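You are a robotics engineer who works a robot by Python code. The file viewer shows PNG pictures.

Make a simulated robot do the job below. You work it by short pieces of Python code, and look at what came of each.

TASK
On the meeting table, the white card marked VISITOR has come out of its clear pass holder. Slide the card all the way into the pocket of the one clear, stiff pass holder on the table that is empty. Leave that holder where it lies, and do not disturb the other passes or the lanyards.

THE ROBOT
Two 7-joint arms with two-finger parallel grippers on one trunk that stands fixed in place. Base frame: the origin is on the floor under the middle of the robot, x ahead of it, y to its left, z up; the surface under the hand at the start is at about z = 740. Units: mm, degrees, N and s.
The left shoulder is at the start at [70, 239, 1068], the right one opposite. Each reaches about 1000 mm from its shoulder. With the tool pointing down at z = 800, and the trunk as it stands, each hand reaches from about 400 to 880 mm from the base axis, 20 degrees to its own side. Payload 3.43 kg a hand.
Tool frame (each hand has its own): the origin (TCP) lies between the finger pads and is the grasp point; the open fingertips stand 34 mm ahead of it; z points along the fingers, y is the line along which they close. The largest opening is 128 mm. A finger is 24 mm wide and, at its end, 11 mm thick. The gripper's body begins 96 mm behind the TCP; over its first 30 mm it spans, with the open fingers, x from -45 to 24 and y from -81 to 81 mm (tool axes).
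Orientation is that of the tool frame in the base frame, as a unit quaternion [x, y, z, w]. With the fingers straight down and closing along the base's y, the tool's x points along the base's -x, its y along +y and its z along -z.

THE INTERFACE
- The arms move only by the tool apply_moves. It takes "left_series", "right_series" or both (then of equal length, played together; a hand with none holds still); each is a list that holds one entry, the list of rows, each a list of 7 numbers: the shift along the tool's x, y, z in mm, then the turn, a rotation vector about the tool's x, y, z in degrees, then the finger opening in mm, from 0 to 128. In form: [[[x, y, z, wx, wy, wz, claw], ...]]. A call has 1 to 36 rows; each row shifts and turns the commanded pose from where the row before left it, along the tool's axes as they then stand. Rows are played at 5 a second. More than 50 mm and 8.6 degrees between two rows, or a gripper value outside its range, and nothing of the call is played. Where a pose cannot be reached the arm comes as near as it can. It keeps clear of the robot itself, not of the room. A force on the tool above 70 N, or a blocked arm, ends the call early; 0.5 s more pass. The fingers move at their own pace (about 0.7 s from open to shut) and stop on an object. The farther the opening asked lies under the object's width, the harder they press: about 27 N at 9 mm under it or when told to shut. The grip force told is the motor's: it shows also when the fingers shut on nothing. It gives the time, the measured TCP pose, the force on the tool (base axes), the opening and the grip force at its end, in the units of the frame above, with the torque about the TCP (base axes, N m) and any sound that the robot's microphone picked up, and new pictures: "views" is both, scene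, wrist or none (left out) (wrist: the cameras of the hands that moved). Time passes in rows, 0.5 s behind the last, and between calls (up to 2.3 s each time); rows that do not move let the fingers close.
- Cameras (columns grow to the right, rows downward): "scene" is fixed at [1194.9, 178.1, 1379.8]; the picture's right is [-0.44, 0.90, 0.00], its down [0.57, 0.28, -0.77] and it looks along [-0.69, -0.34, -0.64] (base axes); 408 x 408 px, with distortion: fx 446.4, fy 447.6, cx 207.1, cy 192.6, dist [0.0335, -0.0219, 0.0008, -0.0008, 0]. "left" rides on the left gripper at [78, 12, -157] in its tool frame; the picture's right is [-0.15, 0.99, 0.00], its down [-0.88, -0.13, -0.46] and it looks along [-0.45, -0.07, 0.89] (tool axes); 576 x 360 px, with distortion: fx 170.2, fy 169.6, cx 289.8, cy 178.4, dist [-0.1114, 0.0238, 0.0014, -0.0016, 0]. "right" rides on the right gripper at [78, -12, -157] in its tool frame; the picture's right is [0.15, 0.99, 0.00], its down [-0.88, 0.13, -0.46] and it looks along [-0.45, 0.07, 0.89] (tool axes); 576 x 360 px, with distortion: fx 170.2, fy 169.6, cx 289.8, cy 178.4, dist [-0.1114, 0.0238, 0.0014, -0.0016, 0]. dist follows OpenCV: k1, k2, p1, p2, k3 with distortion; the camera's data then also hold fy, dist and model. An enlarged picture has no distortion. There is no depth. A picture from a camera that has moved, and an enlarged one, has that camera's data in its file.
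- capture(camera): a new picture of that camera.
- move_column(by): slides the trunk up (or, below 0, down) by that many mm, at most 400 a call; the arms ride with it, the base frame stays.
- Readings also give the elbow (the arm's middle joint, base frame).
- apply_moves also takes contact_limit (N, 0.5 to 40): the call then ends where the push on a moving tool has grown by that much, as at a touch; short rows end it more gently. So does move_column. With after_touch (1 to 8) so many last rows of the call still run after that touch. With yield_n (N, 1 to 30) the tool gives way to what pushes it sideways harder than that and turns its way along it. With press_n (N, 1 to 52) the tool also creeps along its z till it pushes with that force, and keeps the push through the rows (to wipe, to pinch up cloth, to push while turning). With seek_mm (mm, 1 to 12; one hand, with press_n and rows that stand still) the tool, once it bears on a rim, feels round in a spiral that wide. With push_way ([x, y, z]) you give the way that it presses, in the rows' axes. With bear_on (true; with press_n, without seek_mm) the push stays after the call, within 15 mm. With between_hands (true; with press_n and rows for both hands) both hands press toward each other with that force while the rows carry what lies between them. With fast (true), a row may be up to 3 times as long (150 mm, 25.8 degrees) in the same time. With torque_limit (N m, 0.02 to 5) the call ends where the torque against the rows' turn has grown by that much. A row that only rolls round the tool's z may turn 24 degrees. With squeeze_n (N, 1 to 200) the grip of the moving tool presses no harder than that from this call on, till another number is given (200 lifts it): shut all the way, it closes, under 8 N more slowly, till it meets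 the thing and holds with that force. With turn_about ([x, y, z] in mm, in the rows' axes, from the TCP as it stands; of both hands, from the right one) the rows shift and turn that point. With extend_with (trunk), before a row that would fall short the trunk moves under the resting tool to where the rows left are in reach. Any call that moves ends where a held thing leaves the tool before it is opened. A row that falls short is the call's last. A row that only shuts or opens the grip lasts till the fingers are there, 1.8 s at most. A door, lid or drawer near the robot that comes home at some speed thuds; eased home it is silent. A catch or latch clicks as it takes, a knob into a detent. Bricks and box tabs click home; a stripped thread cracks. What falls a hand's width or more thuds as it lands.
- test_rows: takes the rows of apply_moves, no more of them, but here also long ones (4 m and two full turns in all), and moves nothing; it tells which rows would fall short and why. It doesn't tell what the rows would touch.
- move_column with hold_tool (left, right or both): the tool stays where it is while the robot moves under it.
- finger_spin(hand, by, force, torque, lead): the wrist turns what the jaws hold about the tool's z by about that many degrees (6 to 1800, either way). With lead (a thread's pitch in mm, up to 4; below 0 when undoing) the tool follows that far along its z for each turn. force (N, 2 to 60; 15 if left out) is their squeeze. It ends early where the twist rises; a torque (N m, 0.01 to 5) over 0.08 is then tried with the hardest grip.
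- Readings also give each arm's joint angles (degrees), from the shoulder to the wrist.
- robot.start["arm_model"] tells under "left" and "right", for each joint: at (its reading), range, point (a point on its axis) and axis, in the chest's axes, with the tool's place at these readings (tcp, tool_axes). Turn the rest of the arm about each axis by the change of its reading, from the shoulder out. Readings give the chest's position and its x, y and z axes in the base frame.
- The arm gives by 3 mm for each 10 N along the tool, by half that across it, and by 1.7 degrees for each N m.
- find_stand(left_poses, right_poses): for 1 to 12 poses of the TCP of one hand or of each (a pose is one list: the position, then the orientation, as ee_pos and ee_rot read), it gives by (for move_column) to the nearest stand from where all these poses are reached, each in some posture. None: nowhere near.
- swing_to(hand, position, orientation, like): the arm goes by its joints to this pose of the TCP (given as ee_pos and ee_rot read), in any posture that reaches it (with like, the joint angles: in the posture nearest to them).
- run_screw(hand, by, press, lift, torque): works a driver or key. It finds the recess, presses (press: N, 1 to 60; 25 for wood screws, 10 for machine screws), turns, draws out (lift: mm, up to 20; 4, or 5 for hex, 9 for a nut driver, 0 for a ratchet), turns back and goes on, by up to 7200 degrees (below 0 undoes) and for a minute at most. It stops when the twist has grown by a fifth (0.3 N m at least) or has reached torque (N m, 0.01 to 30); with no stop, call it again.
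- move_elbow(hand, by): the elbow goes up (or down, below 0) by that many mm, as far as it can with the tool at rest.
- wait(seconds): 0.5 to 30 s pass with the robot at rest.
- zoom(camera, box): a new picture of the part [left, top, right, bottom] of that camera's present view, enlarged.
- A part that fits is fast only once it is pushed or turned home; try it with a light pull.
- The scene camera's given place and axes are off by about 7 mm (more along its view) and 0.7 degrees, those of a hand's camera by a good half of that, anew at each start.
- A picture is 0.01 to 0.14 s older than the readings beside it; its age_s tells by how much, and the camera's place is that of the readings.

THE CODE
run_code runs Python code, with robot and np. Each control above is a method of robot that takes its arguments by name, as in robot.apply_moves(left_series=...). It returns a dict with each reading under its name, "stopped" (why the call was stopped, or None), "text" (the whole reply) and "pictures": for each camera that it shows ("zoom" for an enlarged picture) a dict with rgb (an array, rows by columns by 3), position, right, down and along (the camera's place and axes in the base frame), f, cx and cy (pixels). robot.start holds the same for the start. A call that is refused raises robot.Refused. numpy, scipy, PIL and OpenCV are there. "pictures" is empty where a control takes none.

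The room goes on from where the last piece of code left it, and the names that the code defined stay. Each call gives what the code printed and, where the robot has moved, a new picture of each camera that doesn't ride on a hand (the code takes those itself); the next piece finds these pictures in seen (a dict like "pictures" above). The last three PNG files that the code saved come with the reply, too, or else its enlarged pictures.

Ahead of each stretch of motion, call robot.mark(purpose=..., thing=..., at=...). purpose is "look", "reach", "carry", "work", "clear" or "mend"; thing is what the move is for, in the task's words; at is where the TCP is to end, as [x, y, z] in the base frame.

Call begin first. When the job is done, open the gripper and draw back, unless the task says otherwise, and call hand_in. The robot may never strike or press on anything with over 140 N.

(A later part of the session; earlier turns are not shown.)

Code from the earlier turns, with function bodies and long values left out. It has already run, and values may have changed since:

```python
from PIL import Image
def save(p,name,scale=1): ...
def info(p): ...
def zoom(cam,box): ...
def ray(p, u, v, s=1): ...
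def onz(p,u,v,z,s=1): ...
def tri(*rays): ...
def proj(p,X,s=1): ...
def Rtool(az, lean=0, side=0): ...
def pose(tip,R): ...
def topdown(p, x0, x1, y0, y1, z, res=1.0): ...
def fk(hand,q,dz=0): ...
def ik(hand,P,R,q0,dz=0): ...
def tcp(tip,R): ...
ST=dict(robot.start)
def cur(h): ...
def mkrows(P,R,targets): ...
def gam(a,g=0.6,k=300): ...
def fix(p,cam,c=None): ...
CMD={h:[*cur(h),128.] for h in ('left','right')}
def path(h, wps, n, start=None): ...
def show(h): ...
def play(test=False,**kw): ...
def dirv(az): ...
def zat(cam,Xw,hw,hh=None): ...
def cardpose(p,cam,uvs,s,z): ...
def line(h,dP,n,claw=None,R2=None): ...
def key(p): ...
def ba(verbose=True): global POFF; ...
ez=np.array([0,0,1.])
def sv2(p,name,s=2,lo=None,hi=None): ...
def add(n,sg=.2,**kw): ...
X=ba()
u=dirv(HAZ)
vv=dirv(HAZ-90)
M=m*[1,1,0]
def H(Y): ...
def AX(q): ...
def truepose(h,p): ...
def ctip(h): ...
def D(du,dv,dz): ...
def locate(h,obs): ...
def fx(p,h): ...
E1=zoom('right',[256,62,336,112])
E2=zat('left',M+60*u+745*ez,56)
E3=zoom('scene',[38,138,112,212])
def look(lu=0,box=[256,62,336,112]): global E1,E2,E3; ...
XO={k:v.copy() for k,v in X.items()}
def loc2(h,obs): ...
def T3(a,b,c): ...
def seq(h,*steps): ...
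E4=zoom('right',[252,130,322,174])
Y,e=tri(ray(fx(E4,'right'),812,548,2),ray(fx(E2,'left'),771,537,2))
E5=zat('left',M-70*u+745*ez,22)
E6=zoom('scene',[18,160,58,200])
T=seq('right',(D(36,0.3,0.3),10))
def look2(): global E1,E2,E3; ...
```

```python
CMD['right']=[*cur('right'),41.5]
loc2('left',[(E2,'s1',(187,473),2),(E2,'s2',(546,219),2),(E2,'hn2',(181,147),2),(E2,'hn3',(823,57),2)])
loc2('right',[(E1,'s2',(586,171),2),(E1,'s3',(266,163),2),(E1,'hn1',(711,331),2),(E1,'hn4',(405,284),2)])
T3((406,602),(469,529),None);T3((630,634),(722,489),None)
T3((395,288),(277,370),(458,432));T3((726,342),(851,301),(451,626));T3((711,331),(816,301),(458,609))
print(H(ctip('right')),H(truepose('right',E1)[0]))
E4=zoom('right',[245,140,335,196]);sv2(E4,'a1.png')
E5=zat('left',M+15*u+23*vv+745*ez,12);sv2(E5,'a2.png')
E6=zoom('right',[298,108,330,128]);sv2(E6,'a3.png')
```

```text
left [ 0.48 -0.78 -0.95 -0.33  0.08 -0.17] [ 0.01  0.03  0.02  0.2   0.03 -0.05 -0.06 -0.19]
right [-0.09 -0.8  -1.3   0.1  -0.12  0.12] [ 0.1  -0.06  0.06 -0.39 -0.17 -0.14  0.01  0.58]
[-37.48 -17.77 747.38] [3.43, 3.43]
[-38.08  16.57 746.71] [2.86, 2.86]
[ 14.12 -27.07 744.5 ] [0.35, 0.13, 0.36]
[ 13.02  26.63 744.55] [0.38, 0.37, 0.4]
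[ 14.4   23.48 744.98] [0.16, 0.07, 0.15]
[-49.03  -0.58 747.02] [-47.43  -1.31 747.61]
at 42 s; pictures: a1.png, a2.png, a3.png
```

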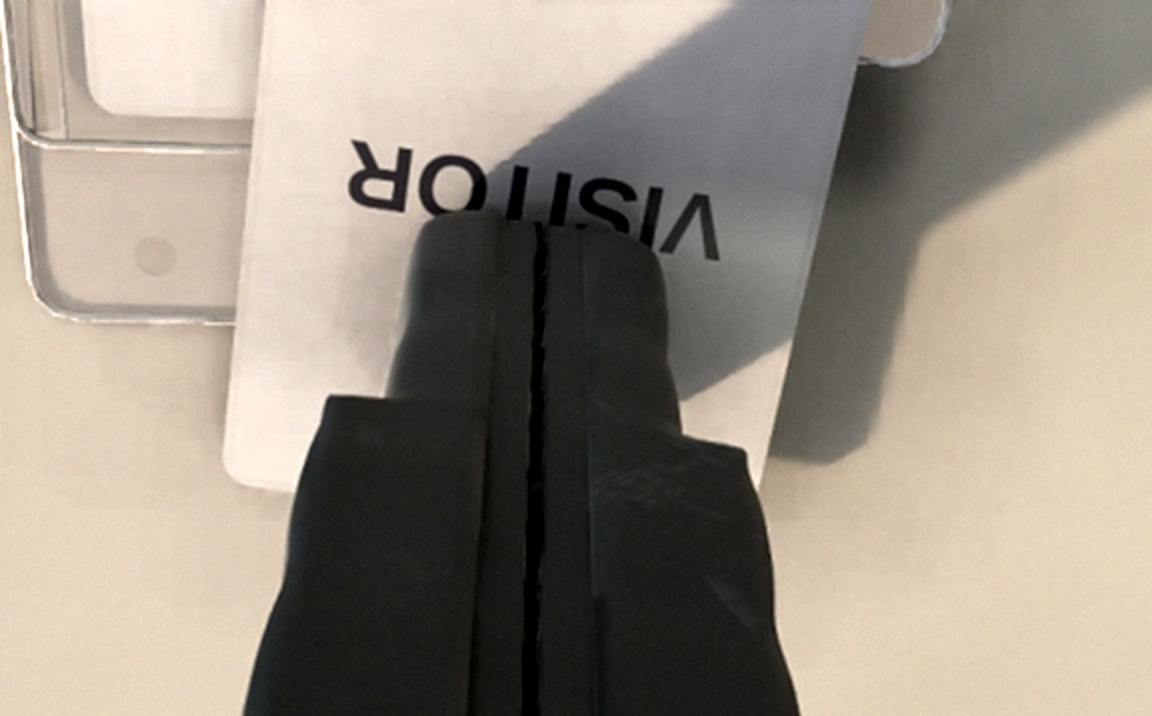

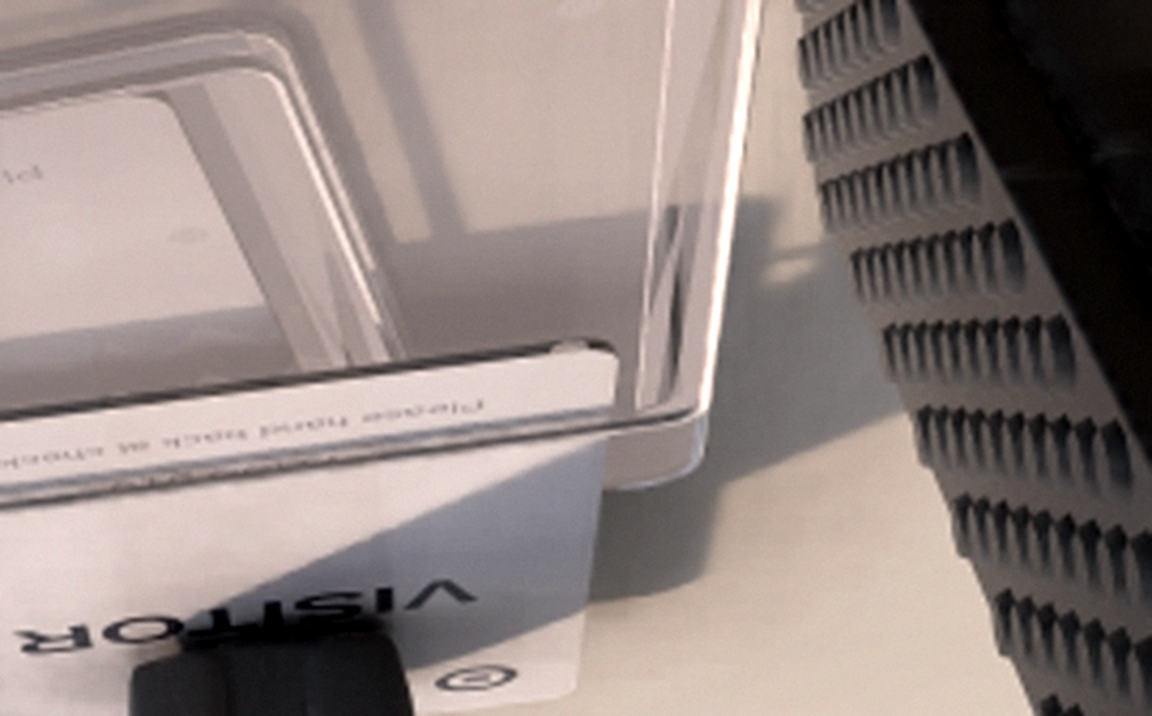

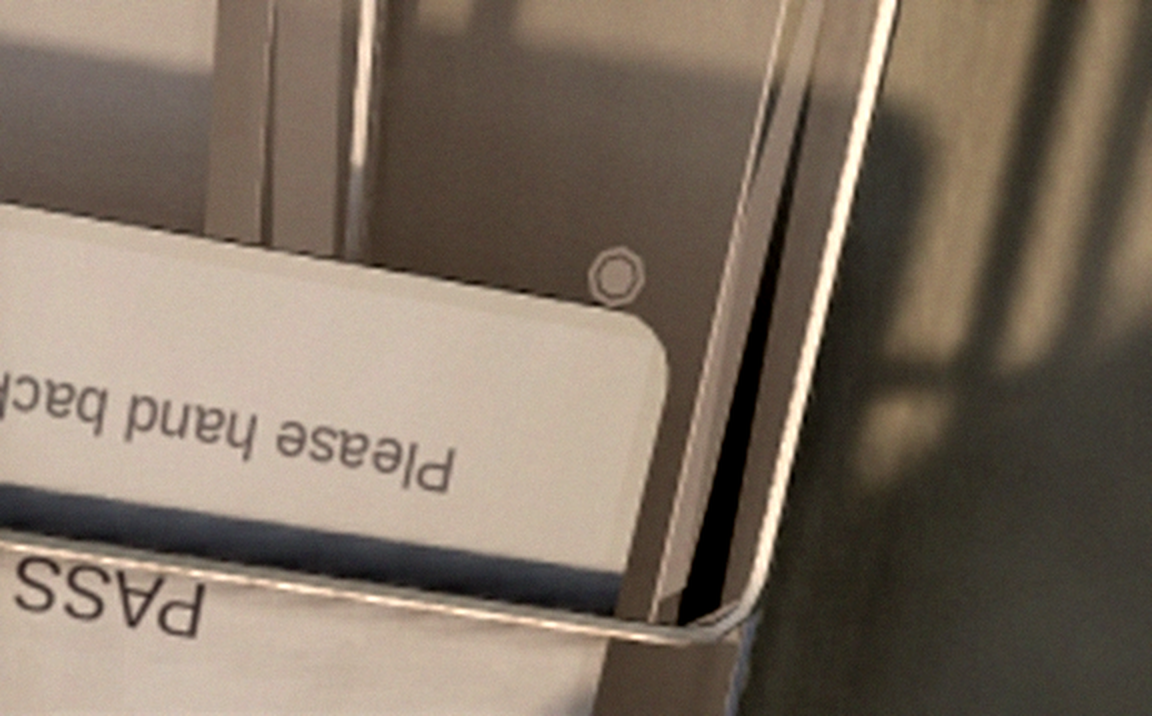

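```python
CMD['right'][2]=0
t0=ctip('right');Rp=Rtool(128.8,-2)
T=path('right',[(t0+D(-20,-0.4,2.5),Rp,30),(t0+D(-37.5,-0.8,1.5),Rp,30)],4)
T=[(a,b,30) for a,b,c in T]
T+=path('right',[(t0+D(-40,-0.8,-5.3),Rp,30)],3,start=T[-1])
robot.mark(purpose='mend',thing='white card marked VISITOR',at=[float(v) for v in T[-1][0]])
r=play(right=T,left=[tuple(CMD['left'])]*len(T),squeeze_n=22)
look2()
```

```text
left tip [ 558.22 -421.15  749.31] az 128.79 lean -42.94 side -0.01 err [0.21 0.33 0.7 ] F [-0.3, -0.2, 0.9] T [-0.04, 0.04, 0.01] w 68.3 gf 20.5
right tip [ 659.25 -547.51  740.73] az 128.92 lean -2.25 side 0.19 err [-0.6  -0.07 -1.  ] F [-0.1, -1.1, -0.6] T [-0.02, -0.02, -0.03] w 30.1 gf 0.0
stopped: None t 43.5 chest [3.8, -3.0, 1064.7] ["left joints allow a turn about the tool's z of: [240.0, -50.0]", "right joints allow a turn about the tool's z of: [280.0, -50.0]"]
at 44 s; pictures: scene, a1.png, a2.png, a3.png
```

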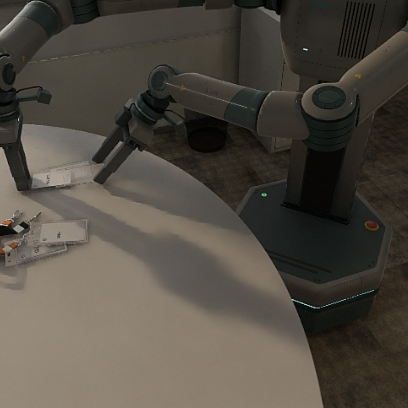

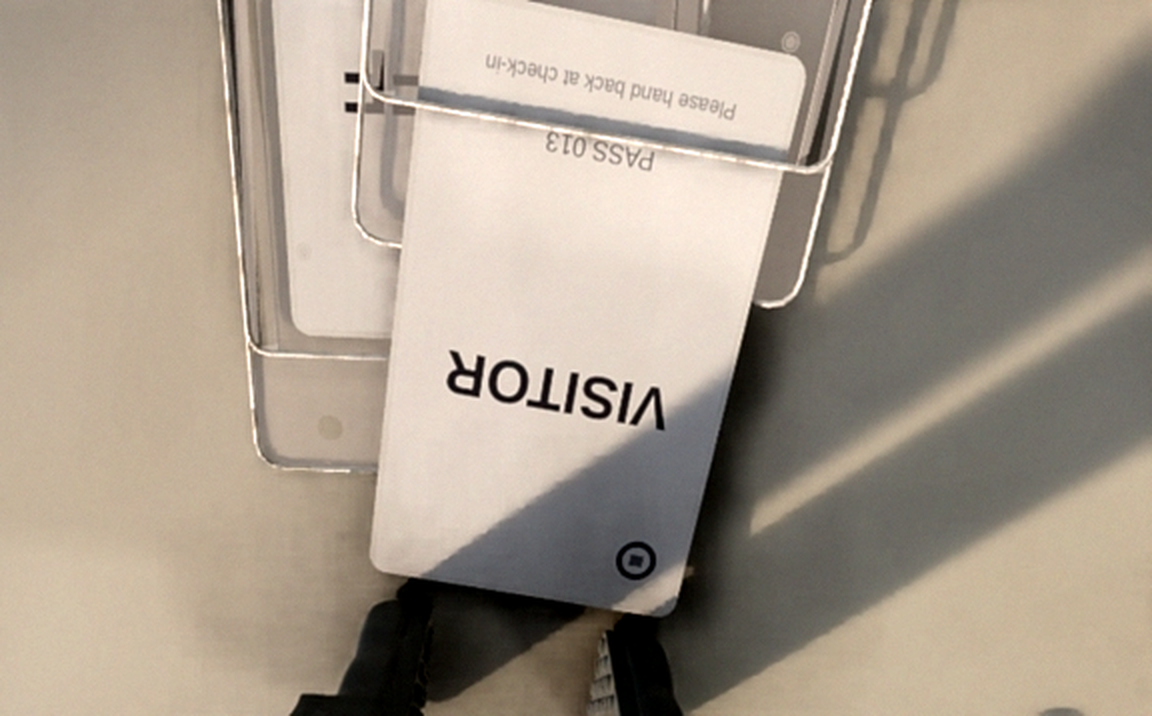

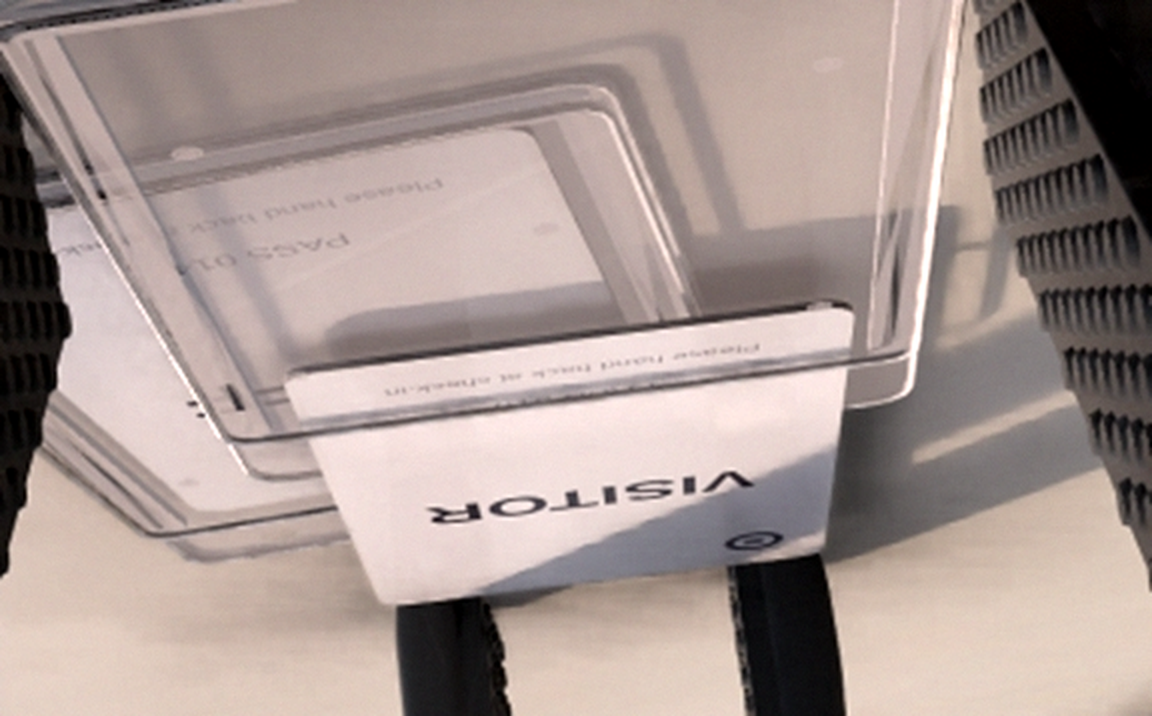

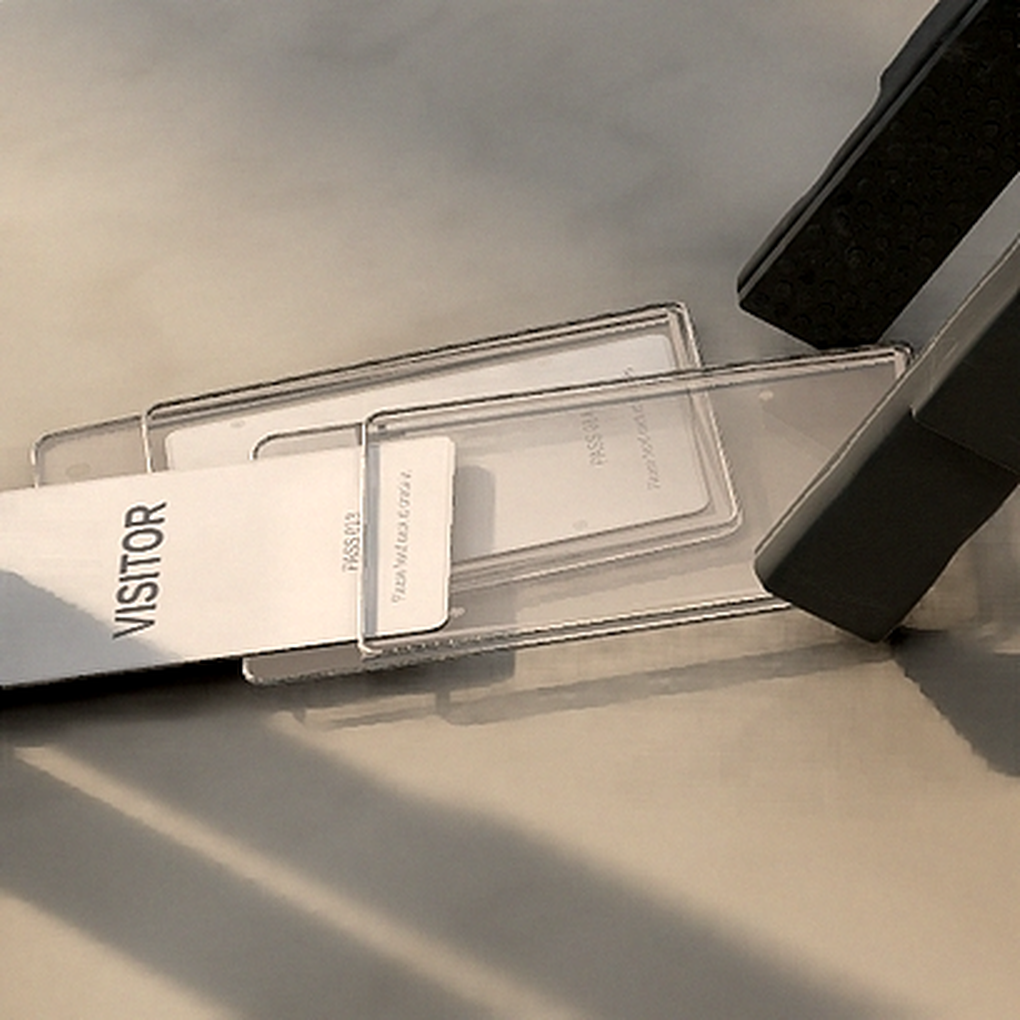

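```python
T=seq('right',(D(15,0.2,0.6),8))
robot.mark(purpose='work',thing='white card marked VISITOR into the pass holder',at=[float(v) for v in M-13*u+778*ez])
r=play(right=T,contact_limit=10);show('left')
def FF(h): f=np.array(ST[h+'_ft_force']);return np.array([f@u,f@vv,f[2]])
def rtip(h): P,R=cur(h);return H(P+R.apply([0,0,34]))
print(FF('right'),FF('left'),rtip('right'),H(ctip('right')))
look2()
```

```text
right tip [ 652.07 -536.67  741.53] az 128.82 lean -2.46 side 0.09 err [ 1.35 -0.98 -0.8 ] F [3.7, -5.4, -0.7] T [-0.15, -0.06, 0.02] w 29.9 gf 0.1
stopped: None t 45.6 chest [3.7, -3.0, 1064.7] ["right joints allow a turn about the tool's z of: [280.0, -60.0]"]
left tip [ 557.9  -419.06  748.24] az 128.83 lean -42.76 side -0.04 err [-0.09  2.33 -0.3 ] F [-2.7, 4.3, 1.0] T [0.02, 0.05, 0.03] w 68.3 gf 21.1
[-6.53 -0.51 -0.7 ] [5.04 0.6  1.  ] [-75.91  -0.8  741.53] [-74.03  -1.18 742.32]
at 46 s; pictures: scene, a1.png, a2.png, a3.png
```

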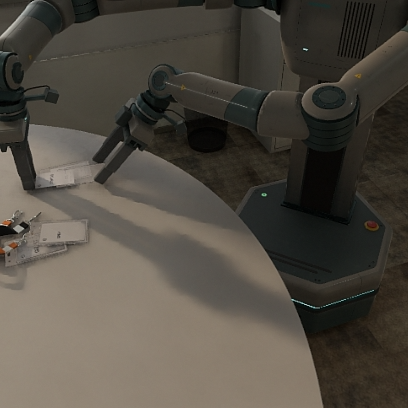

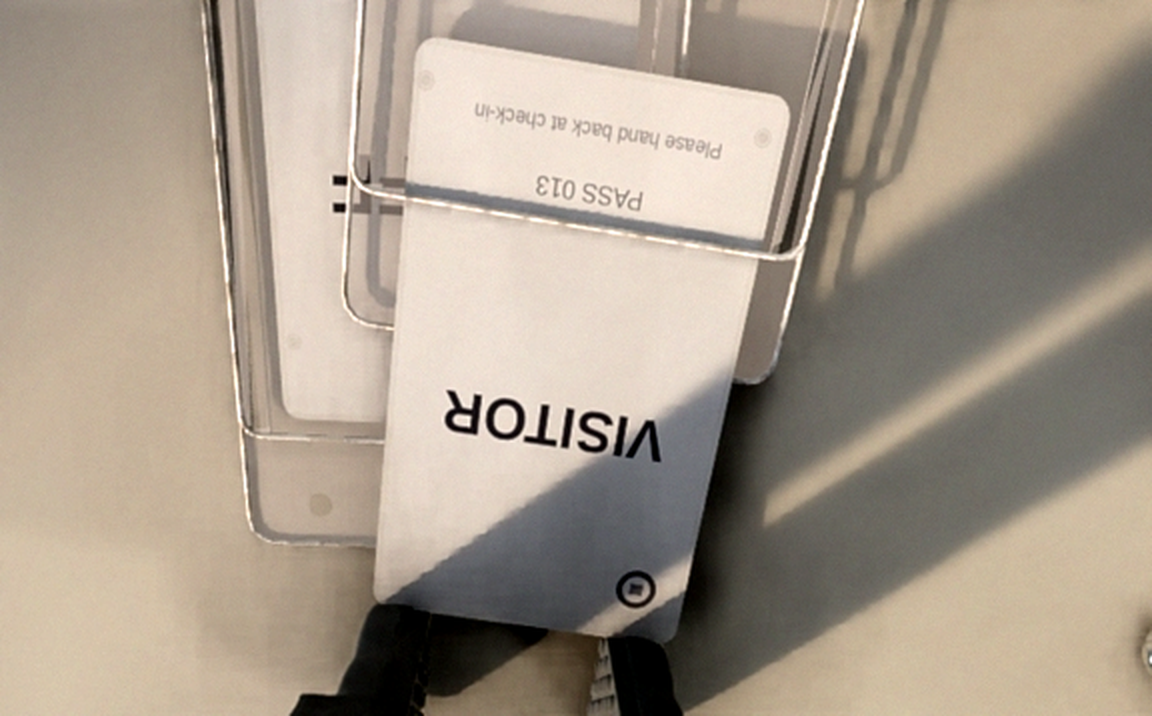

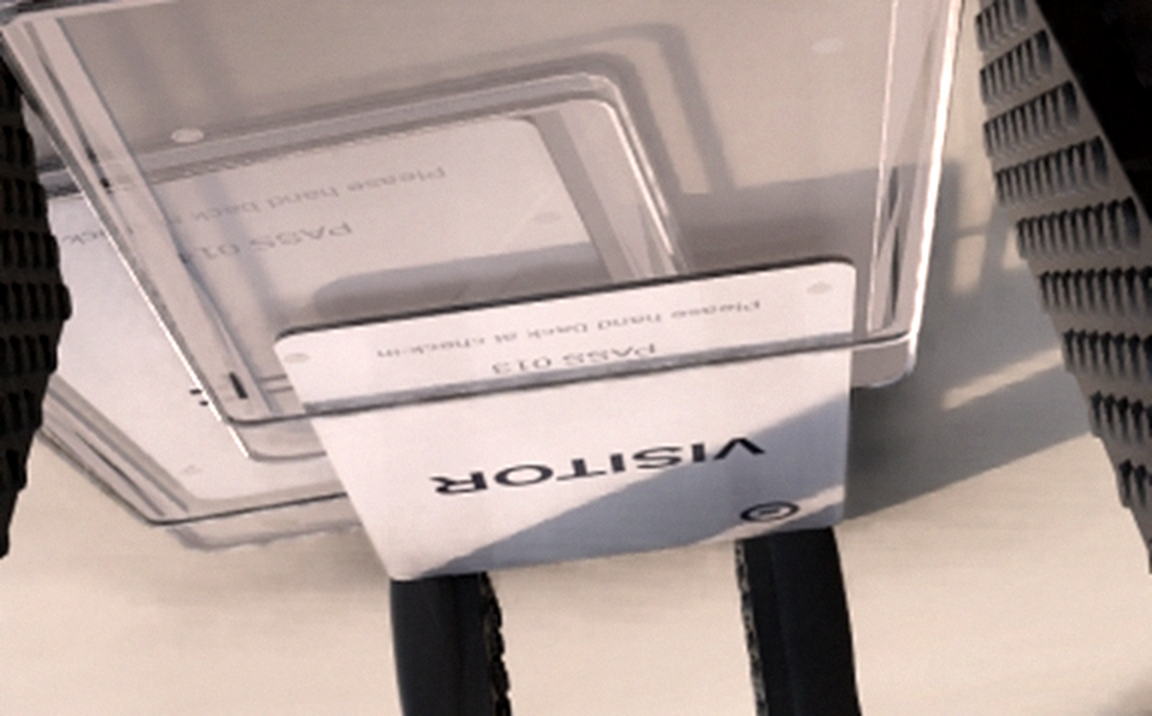

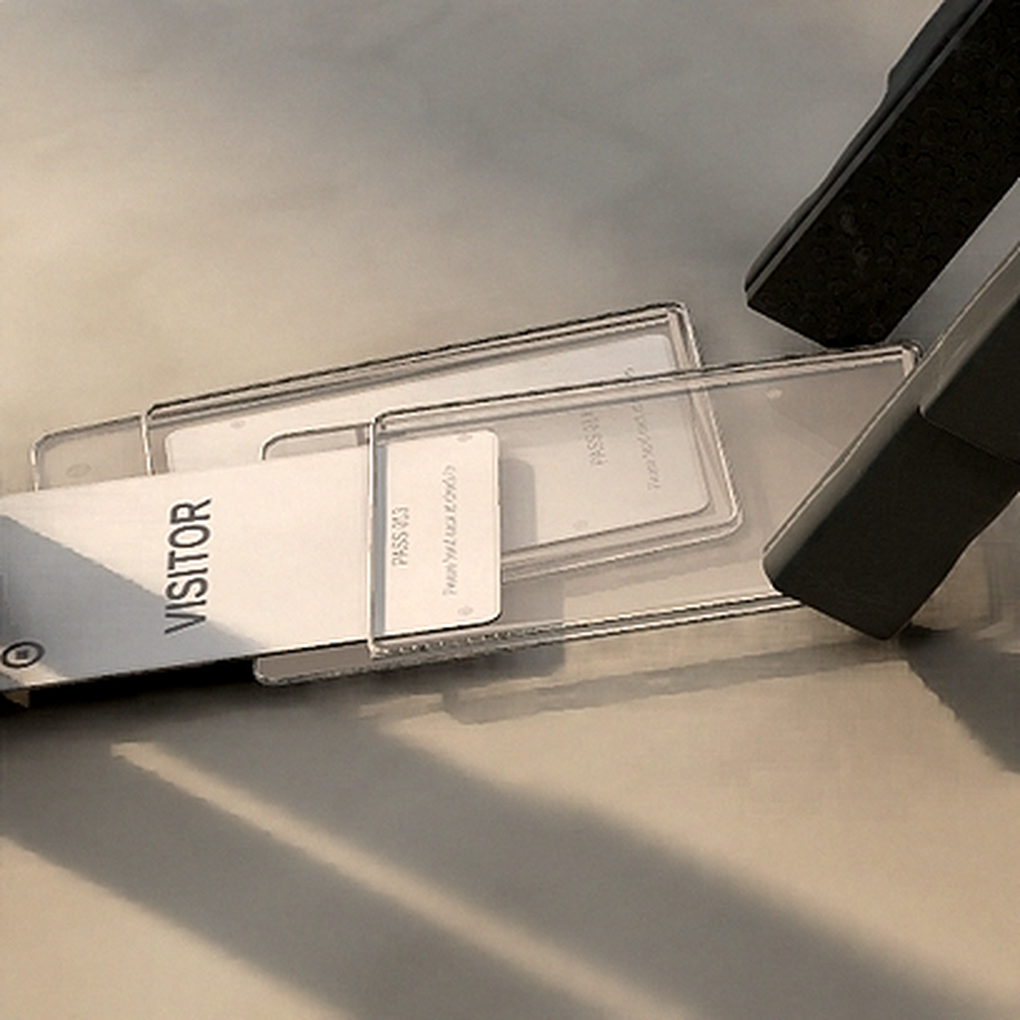

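```python
T=seq('right',(D(20,0,2.6),7))
r=play(right=T,contact_limit=10);show('left')
print(FF('right'),FF('left'),rtip('right'),H(ctip('right')))
look2()
E3b=zoom('scene',[26,166,62,202]);sv2(E3b,'a3.png',2.5)
```

```text
right tip [ 638.27 -521.77  744.93] az 128.82 lean -2.46 side 0.09 err [ 0.1  -1.65 -0.  ] F [3.5, -4.1, -0.2] T [-0.12, -0.08, -0.02] w 29.9 gf 0.1
stopped: None t 47.5 chest [3.7, -3.0, 1064.7] ["right joints allow a turn about the tool's z of: [280.0, -60.0]"]
left tip [ 557.79 -420.55  748.8 ] az 128.66 lean -42.92 side -0.05 err [-0.19  0.93  0.2 ] F [-3.4, 4.1, 0.9] T [0.04, 0.05, 0.02] w 68.3 gf 20.5
[-5.39  0.15 -0.2 ] [ 5.33 -0.07  0.9 ] [-55.65  -2.19 744.93] [-54.03  -1.18 744.92]
at 47 s; pictures: scene, a1.png, a2.png, a3.png
```

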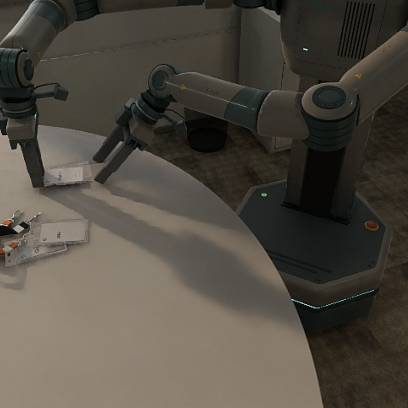

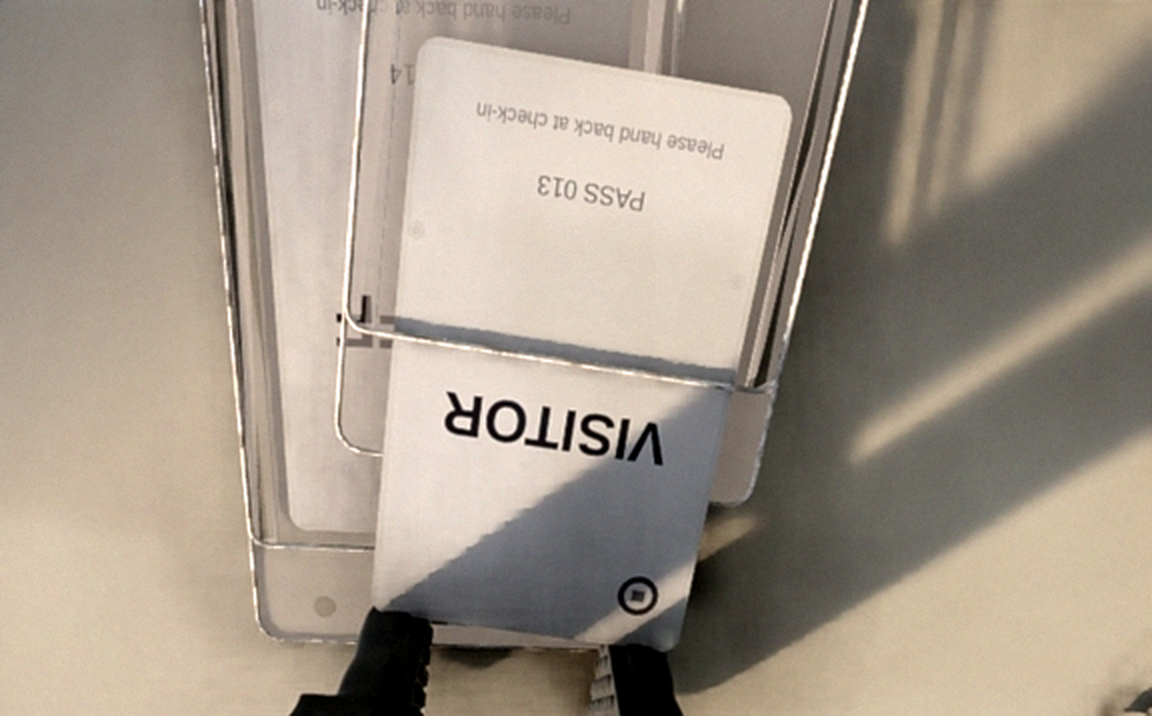

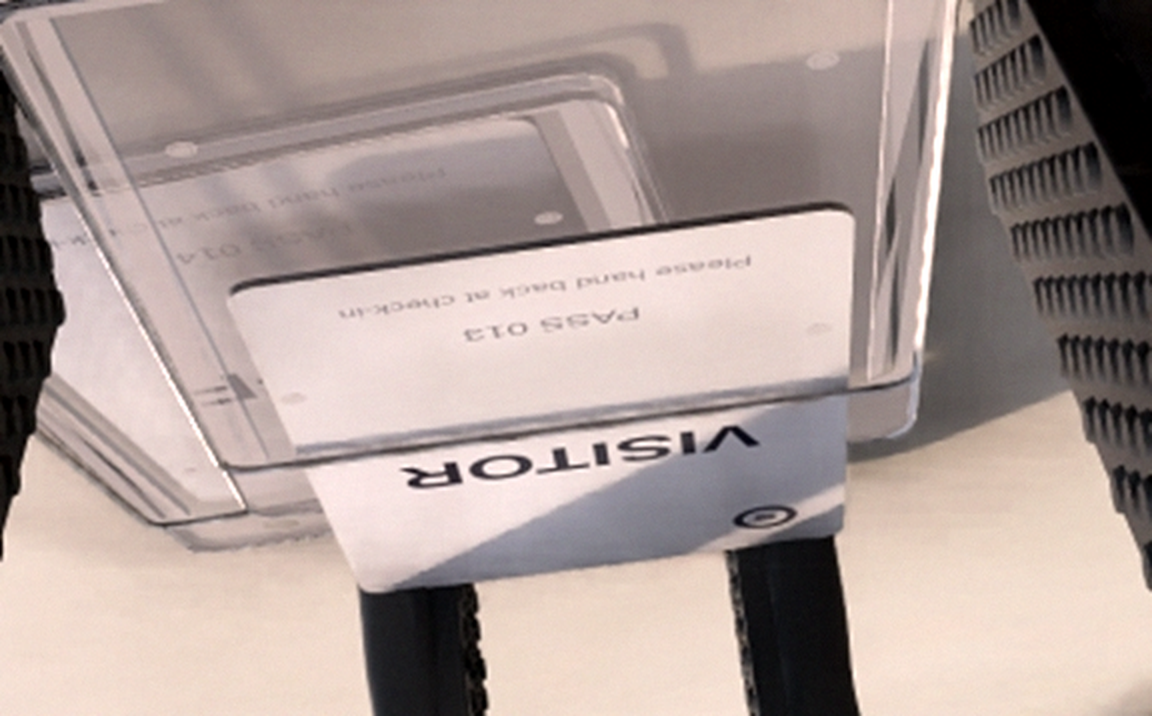

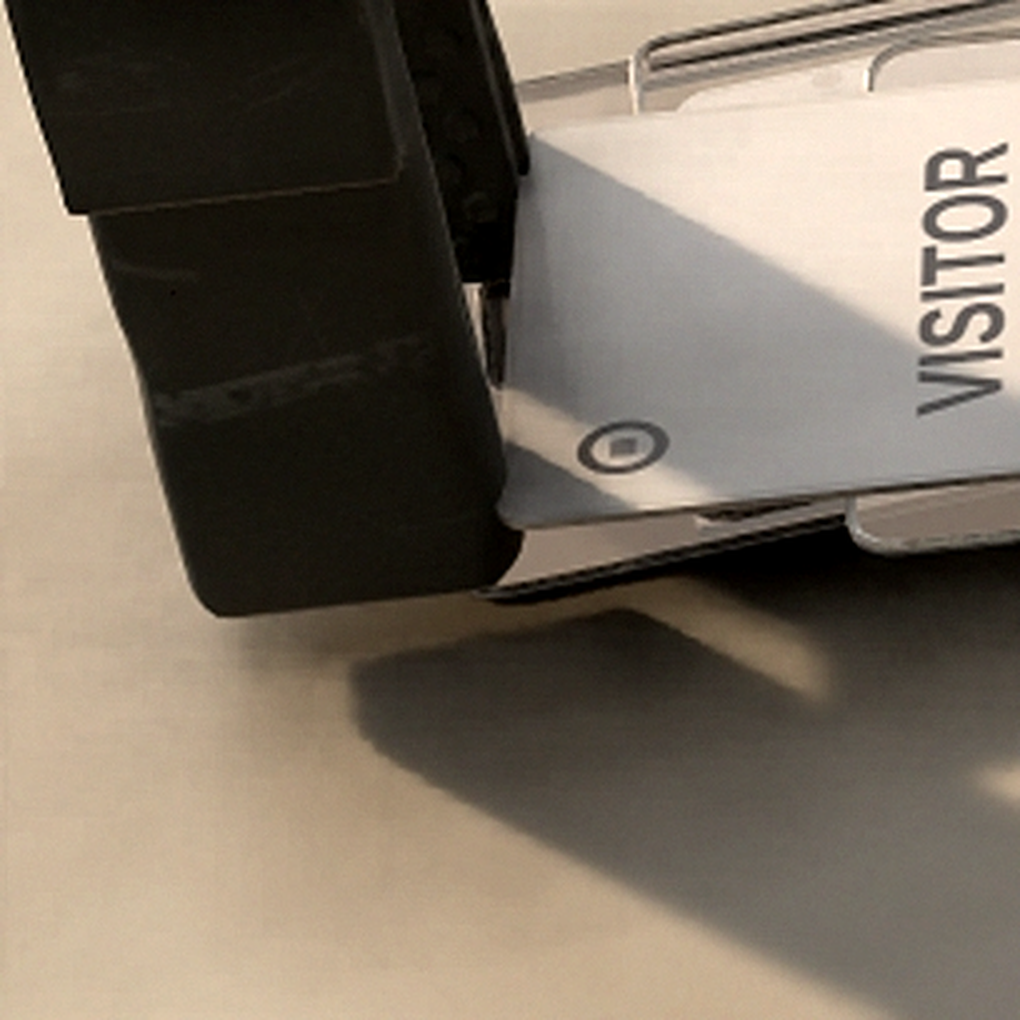

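```python
X['st2']=XO['sslot']*2-XO['st1'];X['st2'][2]=740.2
loc2('left',[(E2,'s1',(191,470),2),(E2,'s2',(548,218),2)])
loc2('right',[(E1,'st2',(324,606),2),(E1,'s3',(276,108),2)])
E3k=E3;E3=E3b
T3((638,595),(765,517),(623,447));T3((663,465),(761,444),(917,415));T3((446,392),(401,468),(1007,143))
E3=E3k
T3((736,282),(819,328),None);T3((416,231),(293,398),None)
o,d=ray(fx(E3b,'scene'),490,283,2.5);tt=H(truepose('right',E1)[0]);print(tt)
print(H(o+d*((tt[1]-15.3)-H(o)[1])/(d@vv)))
```

```text
left [ 0.11  0.39 -0.26 -0.16  0.09 -0.13] [ 0.04  0.07 -0.04 -0.06]
right [ 0.17 -0.22 -1.53  0.12  0.25 -0.43] [ 0.16 -0.   -0.16  0.  ]
[-34.66  18.06 751.34] [0.48, 0.37, 0.31]
[-12.29  17.87 750.15] [0.4, 0.32, 0.26]
[ -6.18 -18.33 749.56] [0.18, 0.17, 0.04]
[ 16.58  23.43 748.81] [0.18, 0.18]
[ 16.16 -25.53 748.58] [0.24, 0.24]
[-54.26  -1.45 745.97]
[-48.43 -16.75 744.02]
at 47 s; pictures: none, as the robot has not moved
```

```python
T=seq('right',(D(22,0.2,-0.2),6),(D(8,0,0),5))
r=play(right=T,contact_limit=9);show('left')
print(FF('right'),FF('left'),rtip('right'),H(ctip('right')))
look2()
```

```text
right tip [ 622.22 -497.72  743.42] az 128.92 lean -2.10 side 0.14 err [ 2.87 -1.24 -1.3 ] F [1.2, -0.9, -0.1] T [-0.05, -0.02, -0.05] w 29.9 gf 0.0
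stopped: stopped in row 11 (right hand): the force on the tool changed by as much as was asked; the commanded pose now lies on the row's line, as far along as the tool got t 50.5 chest [3.8, -2.9, 1064.7] ["right joints allow a turn about the tool's z of: [270.0, -60.0]", "stopped in row 11 (right hand): the force on the tool changed by as much as was asked; the commanded pose now lies on the row's line, as far along as the tool got"]
left tip [ 556.6  -416.76  748.34] az 128.83 lean -42.76 side -0.04 err [-1.39  4.63 -0.2 ] F [0.0, 1.5, -0.4] T [0.01, 0.04, 0.01] w 68.3 gf 21.1
[-1.45  0.37 -0.1 ] [ 1.17  0.94 -0.4 ] [-26.85   0.4  743.42] [-24.03  -0.98 744.72]
at 51 s; pictures: scene, a1.png, a2.png, a3.png
```

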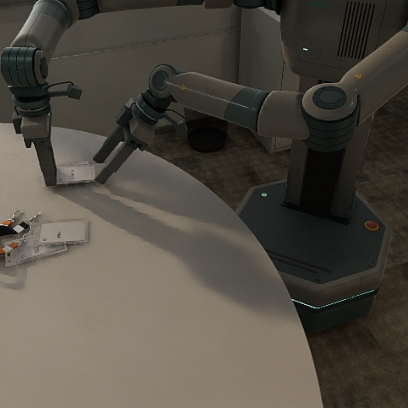

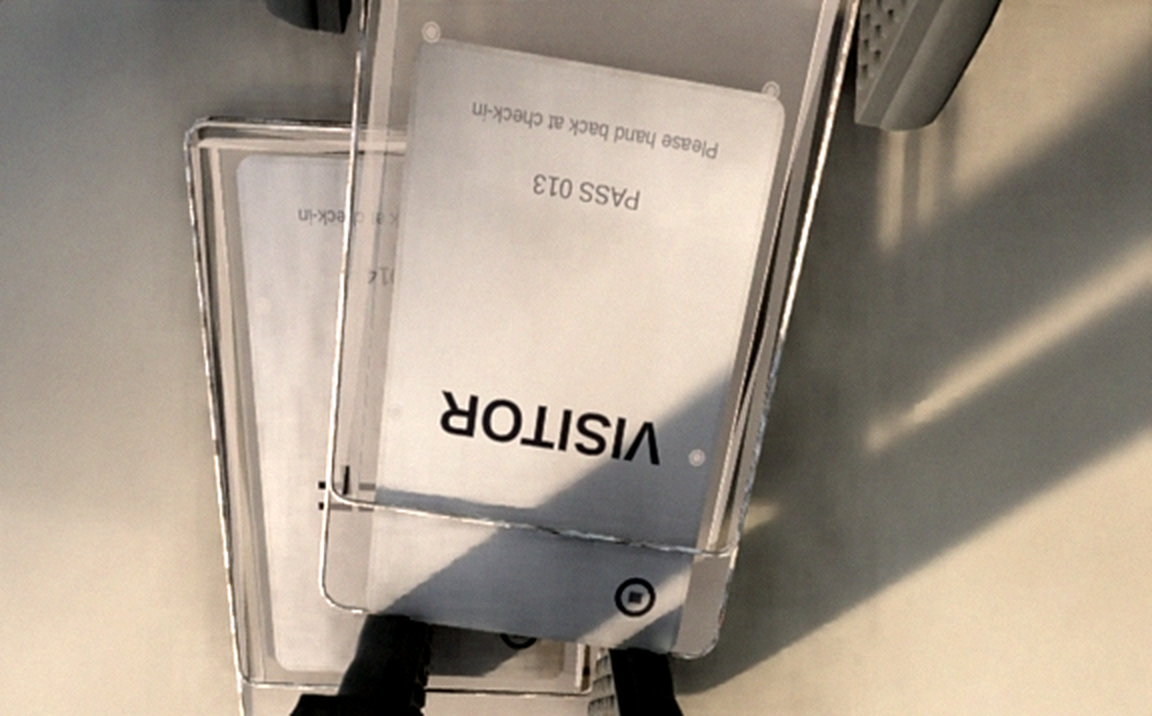

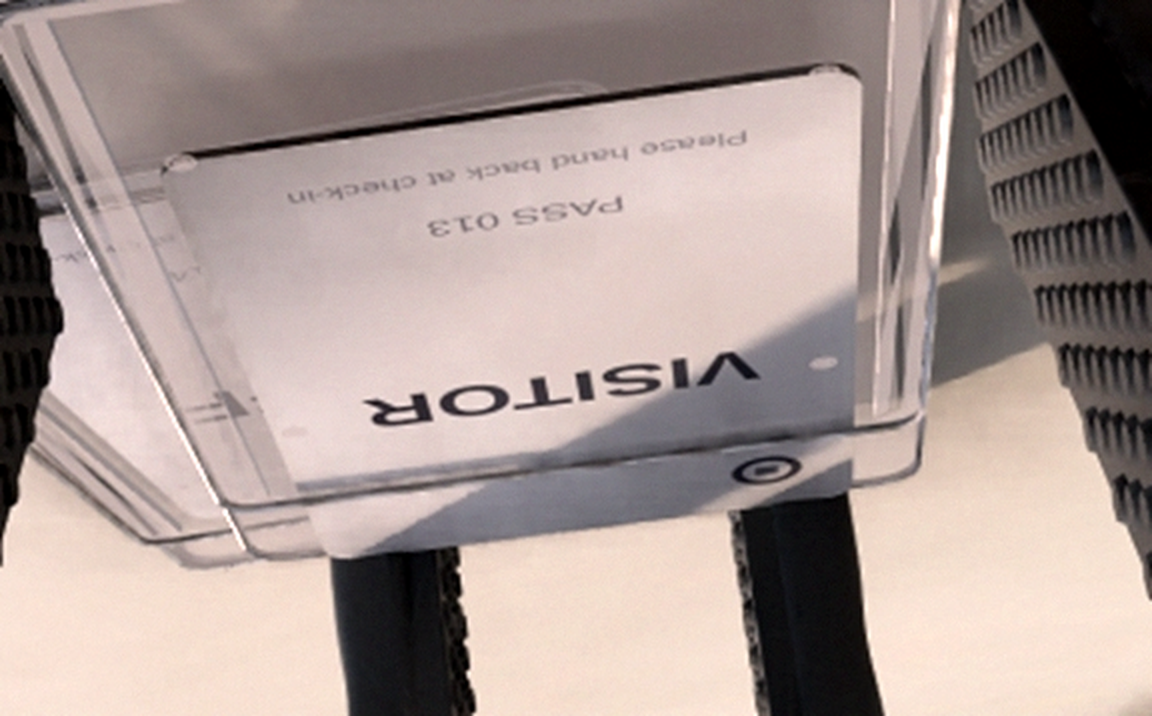

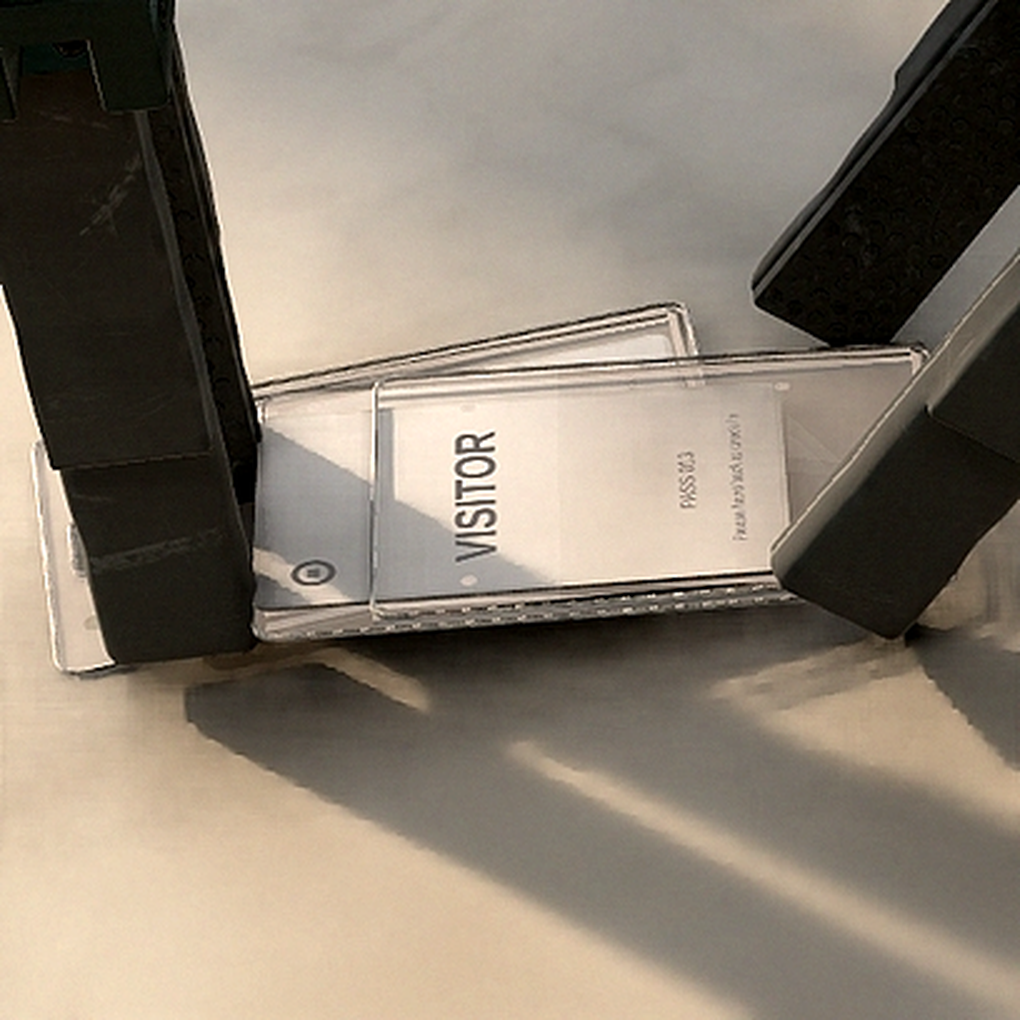

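```python
loc2('left',[(E2,'s1',(186,487),2)])
X['sl']=XO['slogo']
loc2('right',[(E1,'s3',(264,303),2),(E1,'s1',(283,604),2)])
T3((635,597),(766,469),(313,573));T3((696,457),(823,363),(468,580));T3((431,31),(180,162),(782,386));T3((771,90),(826,72),None);T3((395,411),(294,431),(467,408))
print(H(truepose('right',E1)[0]))
E4=zoom('right',[252,132,322,176]);Image.fromarray(gam(E4['rgb'])).resize((1152,716),Image.LANCZOS).save('a1.png')
E5=zoom('right',[262,62,334,107]);sv2(E5,'a2.png')
E6=zat('left',M+60*u+745*ez,56);sv2(E6,'a3.png')
```

```text
left [ 0.76 -0.25  0.08  0.01  0.04 -0.  ] [ 0. -0.]
right [-0.33  0.6  -3.34  0.08  0.19 -0.41] [-0.22 -0.04  0.22  0.04]
[ -7.14  18.74 752.94] [0.7, 0.66, 0.1]
[ 17.42  24.23 751.19] [0.6, 0.6, 0.05]
[ 69.32 -24.92 746.28] [0.22, 0.28, 0.23]
[ 69.74  24.18 746.8 ] [0.47, 0.47]
[ 17.17 -24.9  750.69] [0.27, 0.3, 0.06]
[-25.49   0.45 746.52]
at 51 s; pictures: a1.png, a2.png, a3.png
```

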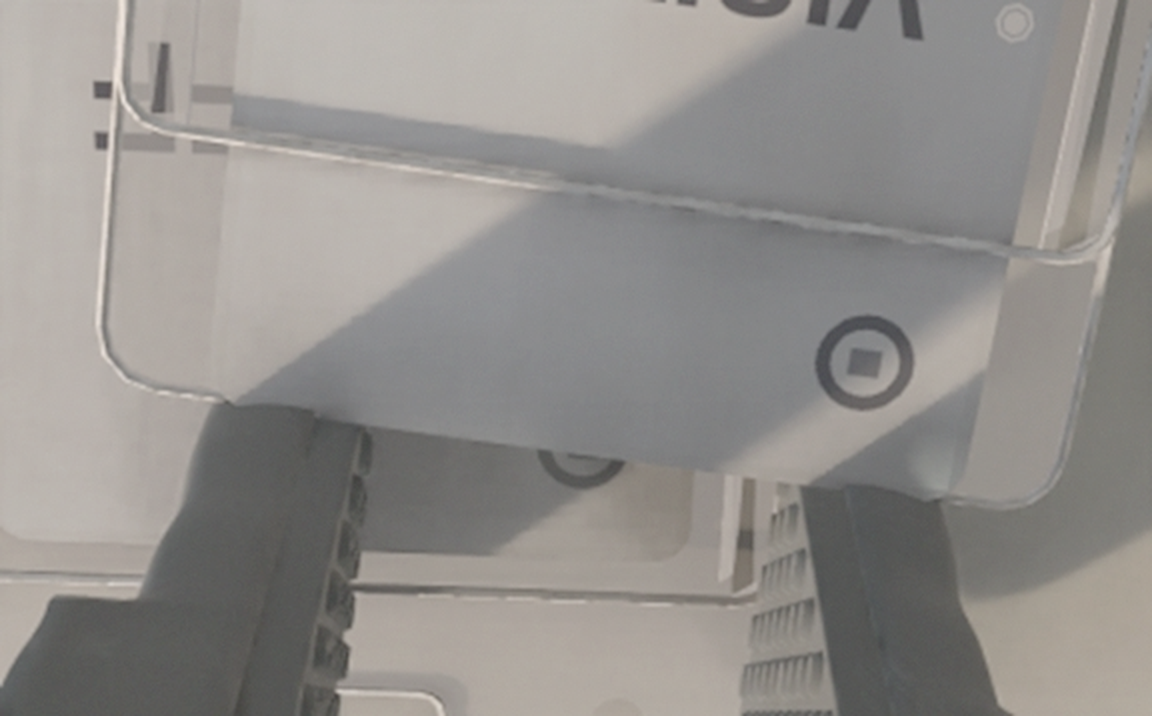

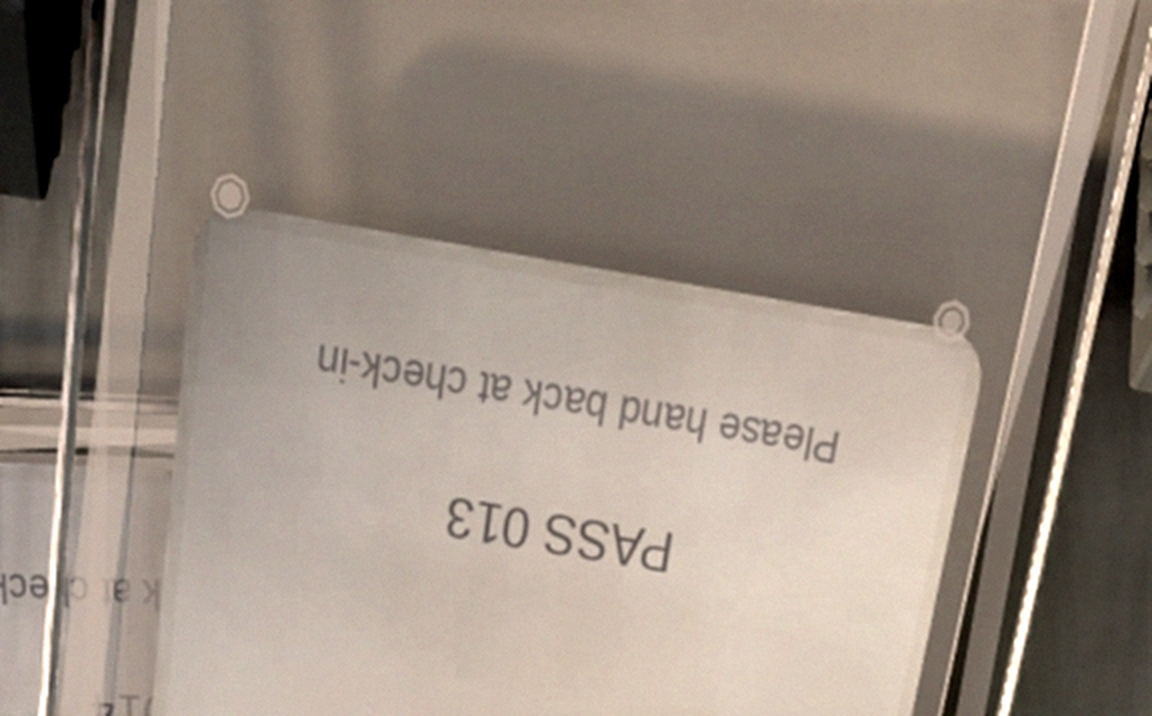

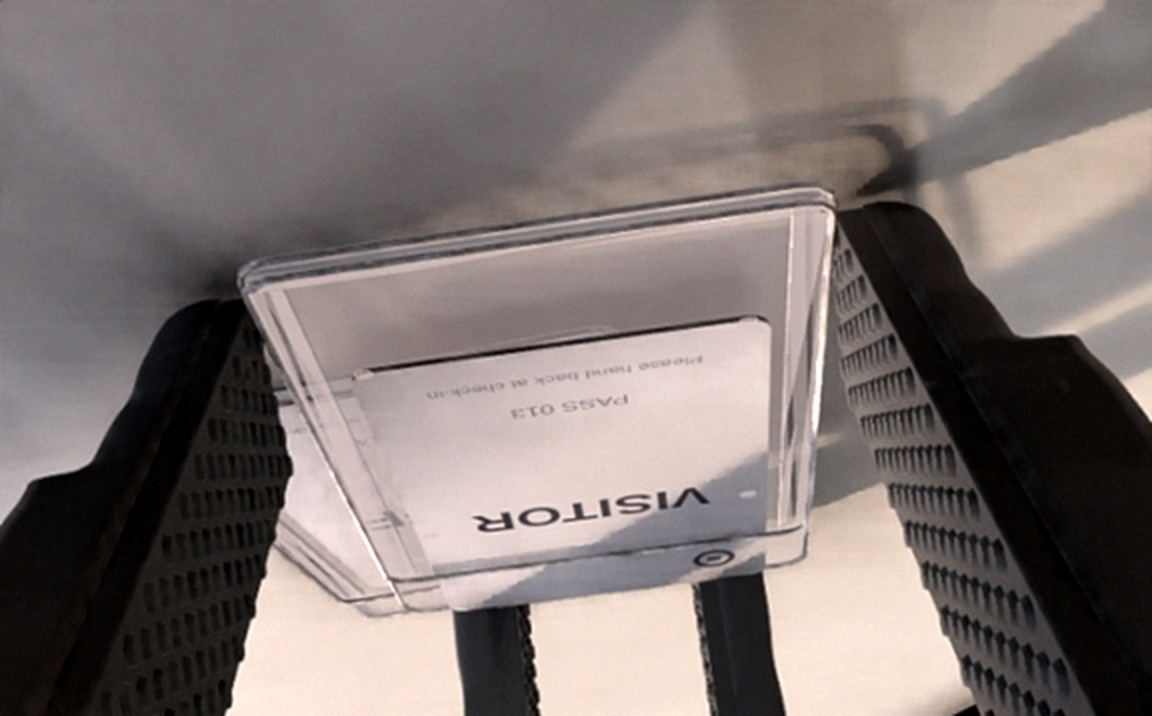

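```python
CMD['right'][0]=CMD['right'][0]+D(-2.5,0,0)
Rp=Rtool(128.8,-3)
T=seq('right',(D(-2,0,0.5),1,30),(D(-0.5,0,6),1,15),(D(1,-0.5,5.5),1,0,Rp),(D(3.5,-0.5,1),1,0),(D(2.5,-0.3,-1),1,0),(D(0,0,-9.5),5,0))
robot.mark(purpose='reach',thing='white card marked VISITOR',at=[float(v) for v in T[-1][0]])
r=play(right=T,left=[tuple(CMD['left'])]*len(T),squeeze_n=27)
print(FF('right'),FF('left'),rtip('right'),H(ctip('right')))
def look3():
    global E1,E2,E3,E4
    E1=zoom('right',[215,72,375,172])
    E4=zoom('right',[252,132,322,176]);Image.fromarray(gam(E4['rgb'])).resize((1152,716),Image.LANCZOS).save('a1.png')
    E2=zat('left',M+10*u+745*ez,34);sv2(E2,'a2.png')
    E3=zoom('scene',[38,138,112,212]);sv2(E3,'a3.png',2.5)
look3()
```

```text
left tip [ 556.32 -416.83  747.74] az 128.81 lean -42.27 side 0.03 err [-1.49  4.43 -0.6 ] F [0.9, 0.7, -0.3] T [0.1, 0.1, 0.02] w 68.2 gf 26.5
right tip [ 618.06 -496.66  747.45] az 128.93 lean -3.17 side 0.26 err [ 1.01 -0.84  0.23] F [0.6, -0.6, 1.2] T [-0.03, 0.02, 0.04] w 0.2 gf 21.0
stopped: None t 53.0 chest [3.6, -2.9, 1064.7] ["left joints allow a turn about the tool's z of: [240.0, -60.0]", "right joints allow a turn about the tool's z of: [270.0, -70.0]"]
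[-0.84  0.09  1.2 ] [-0.02  1.14 -0.3 ] [-23.42  -2.18 747.45] [-22.03  -2.28 747.22]
at 53 s; pictures: scene, a1.png, a2.png, a3.png
```

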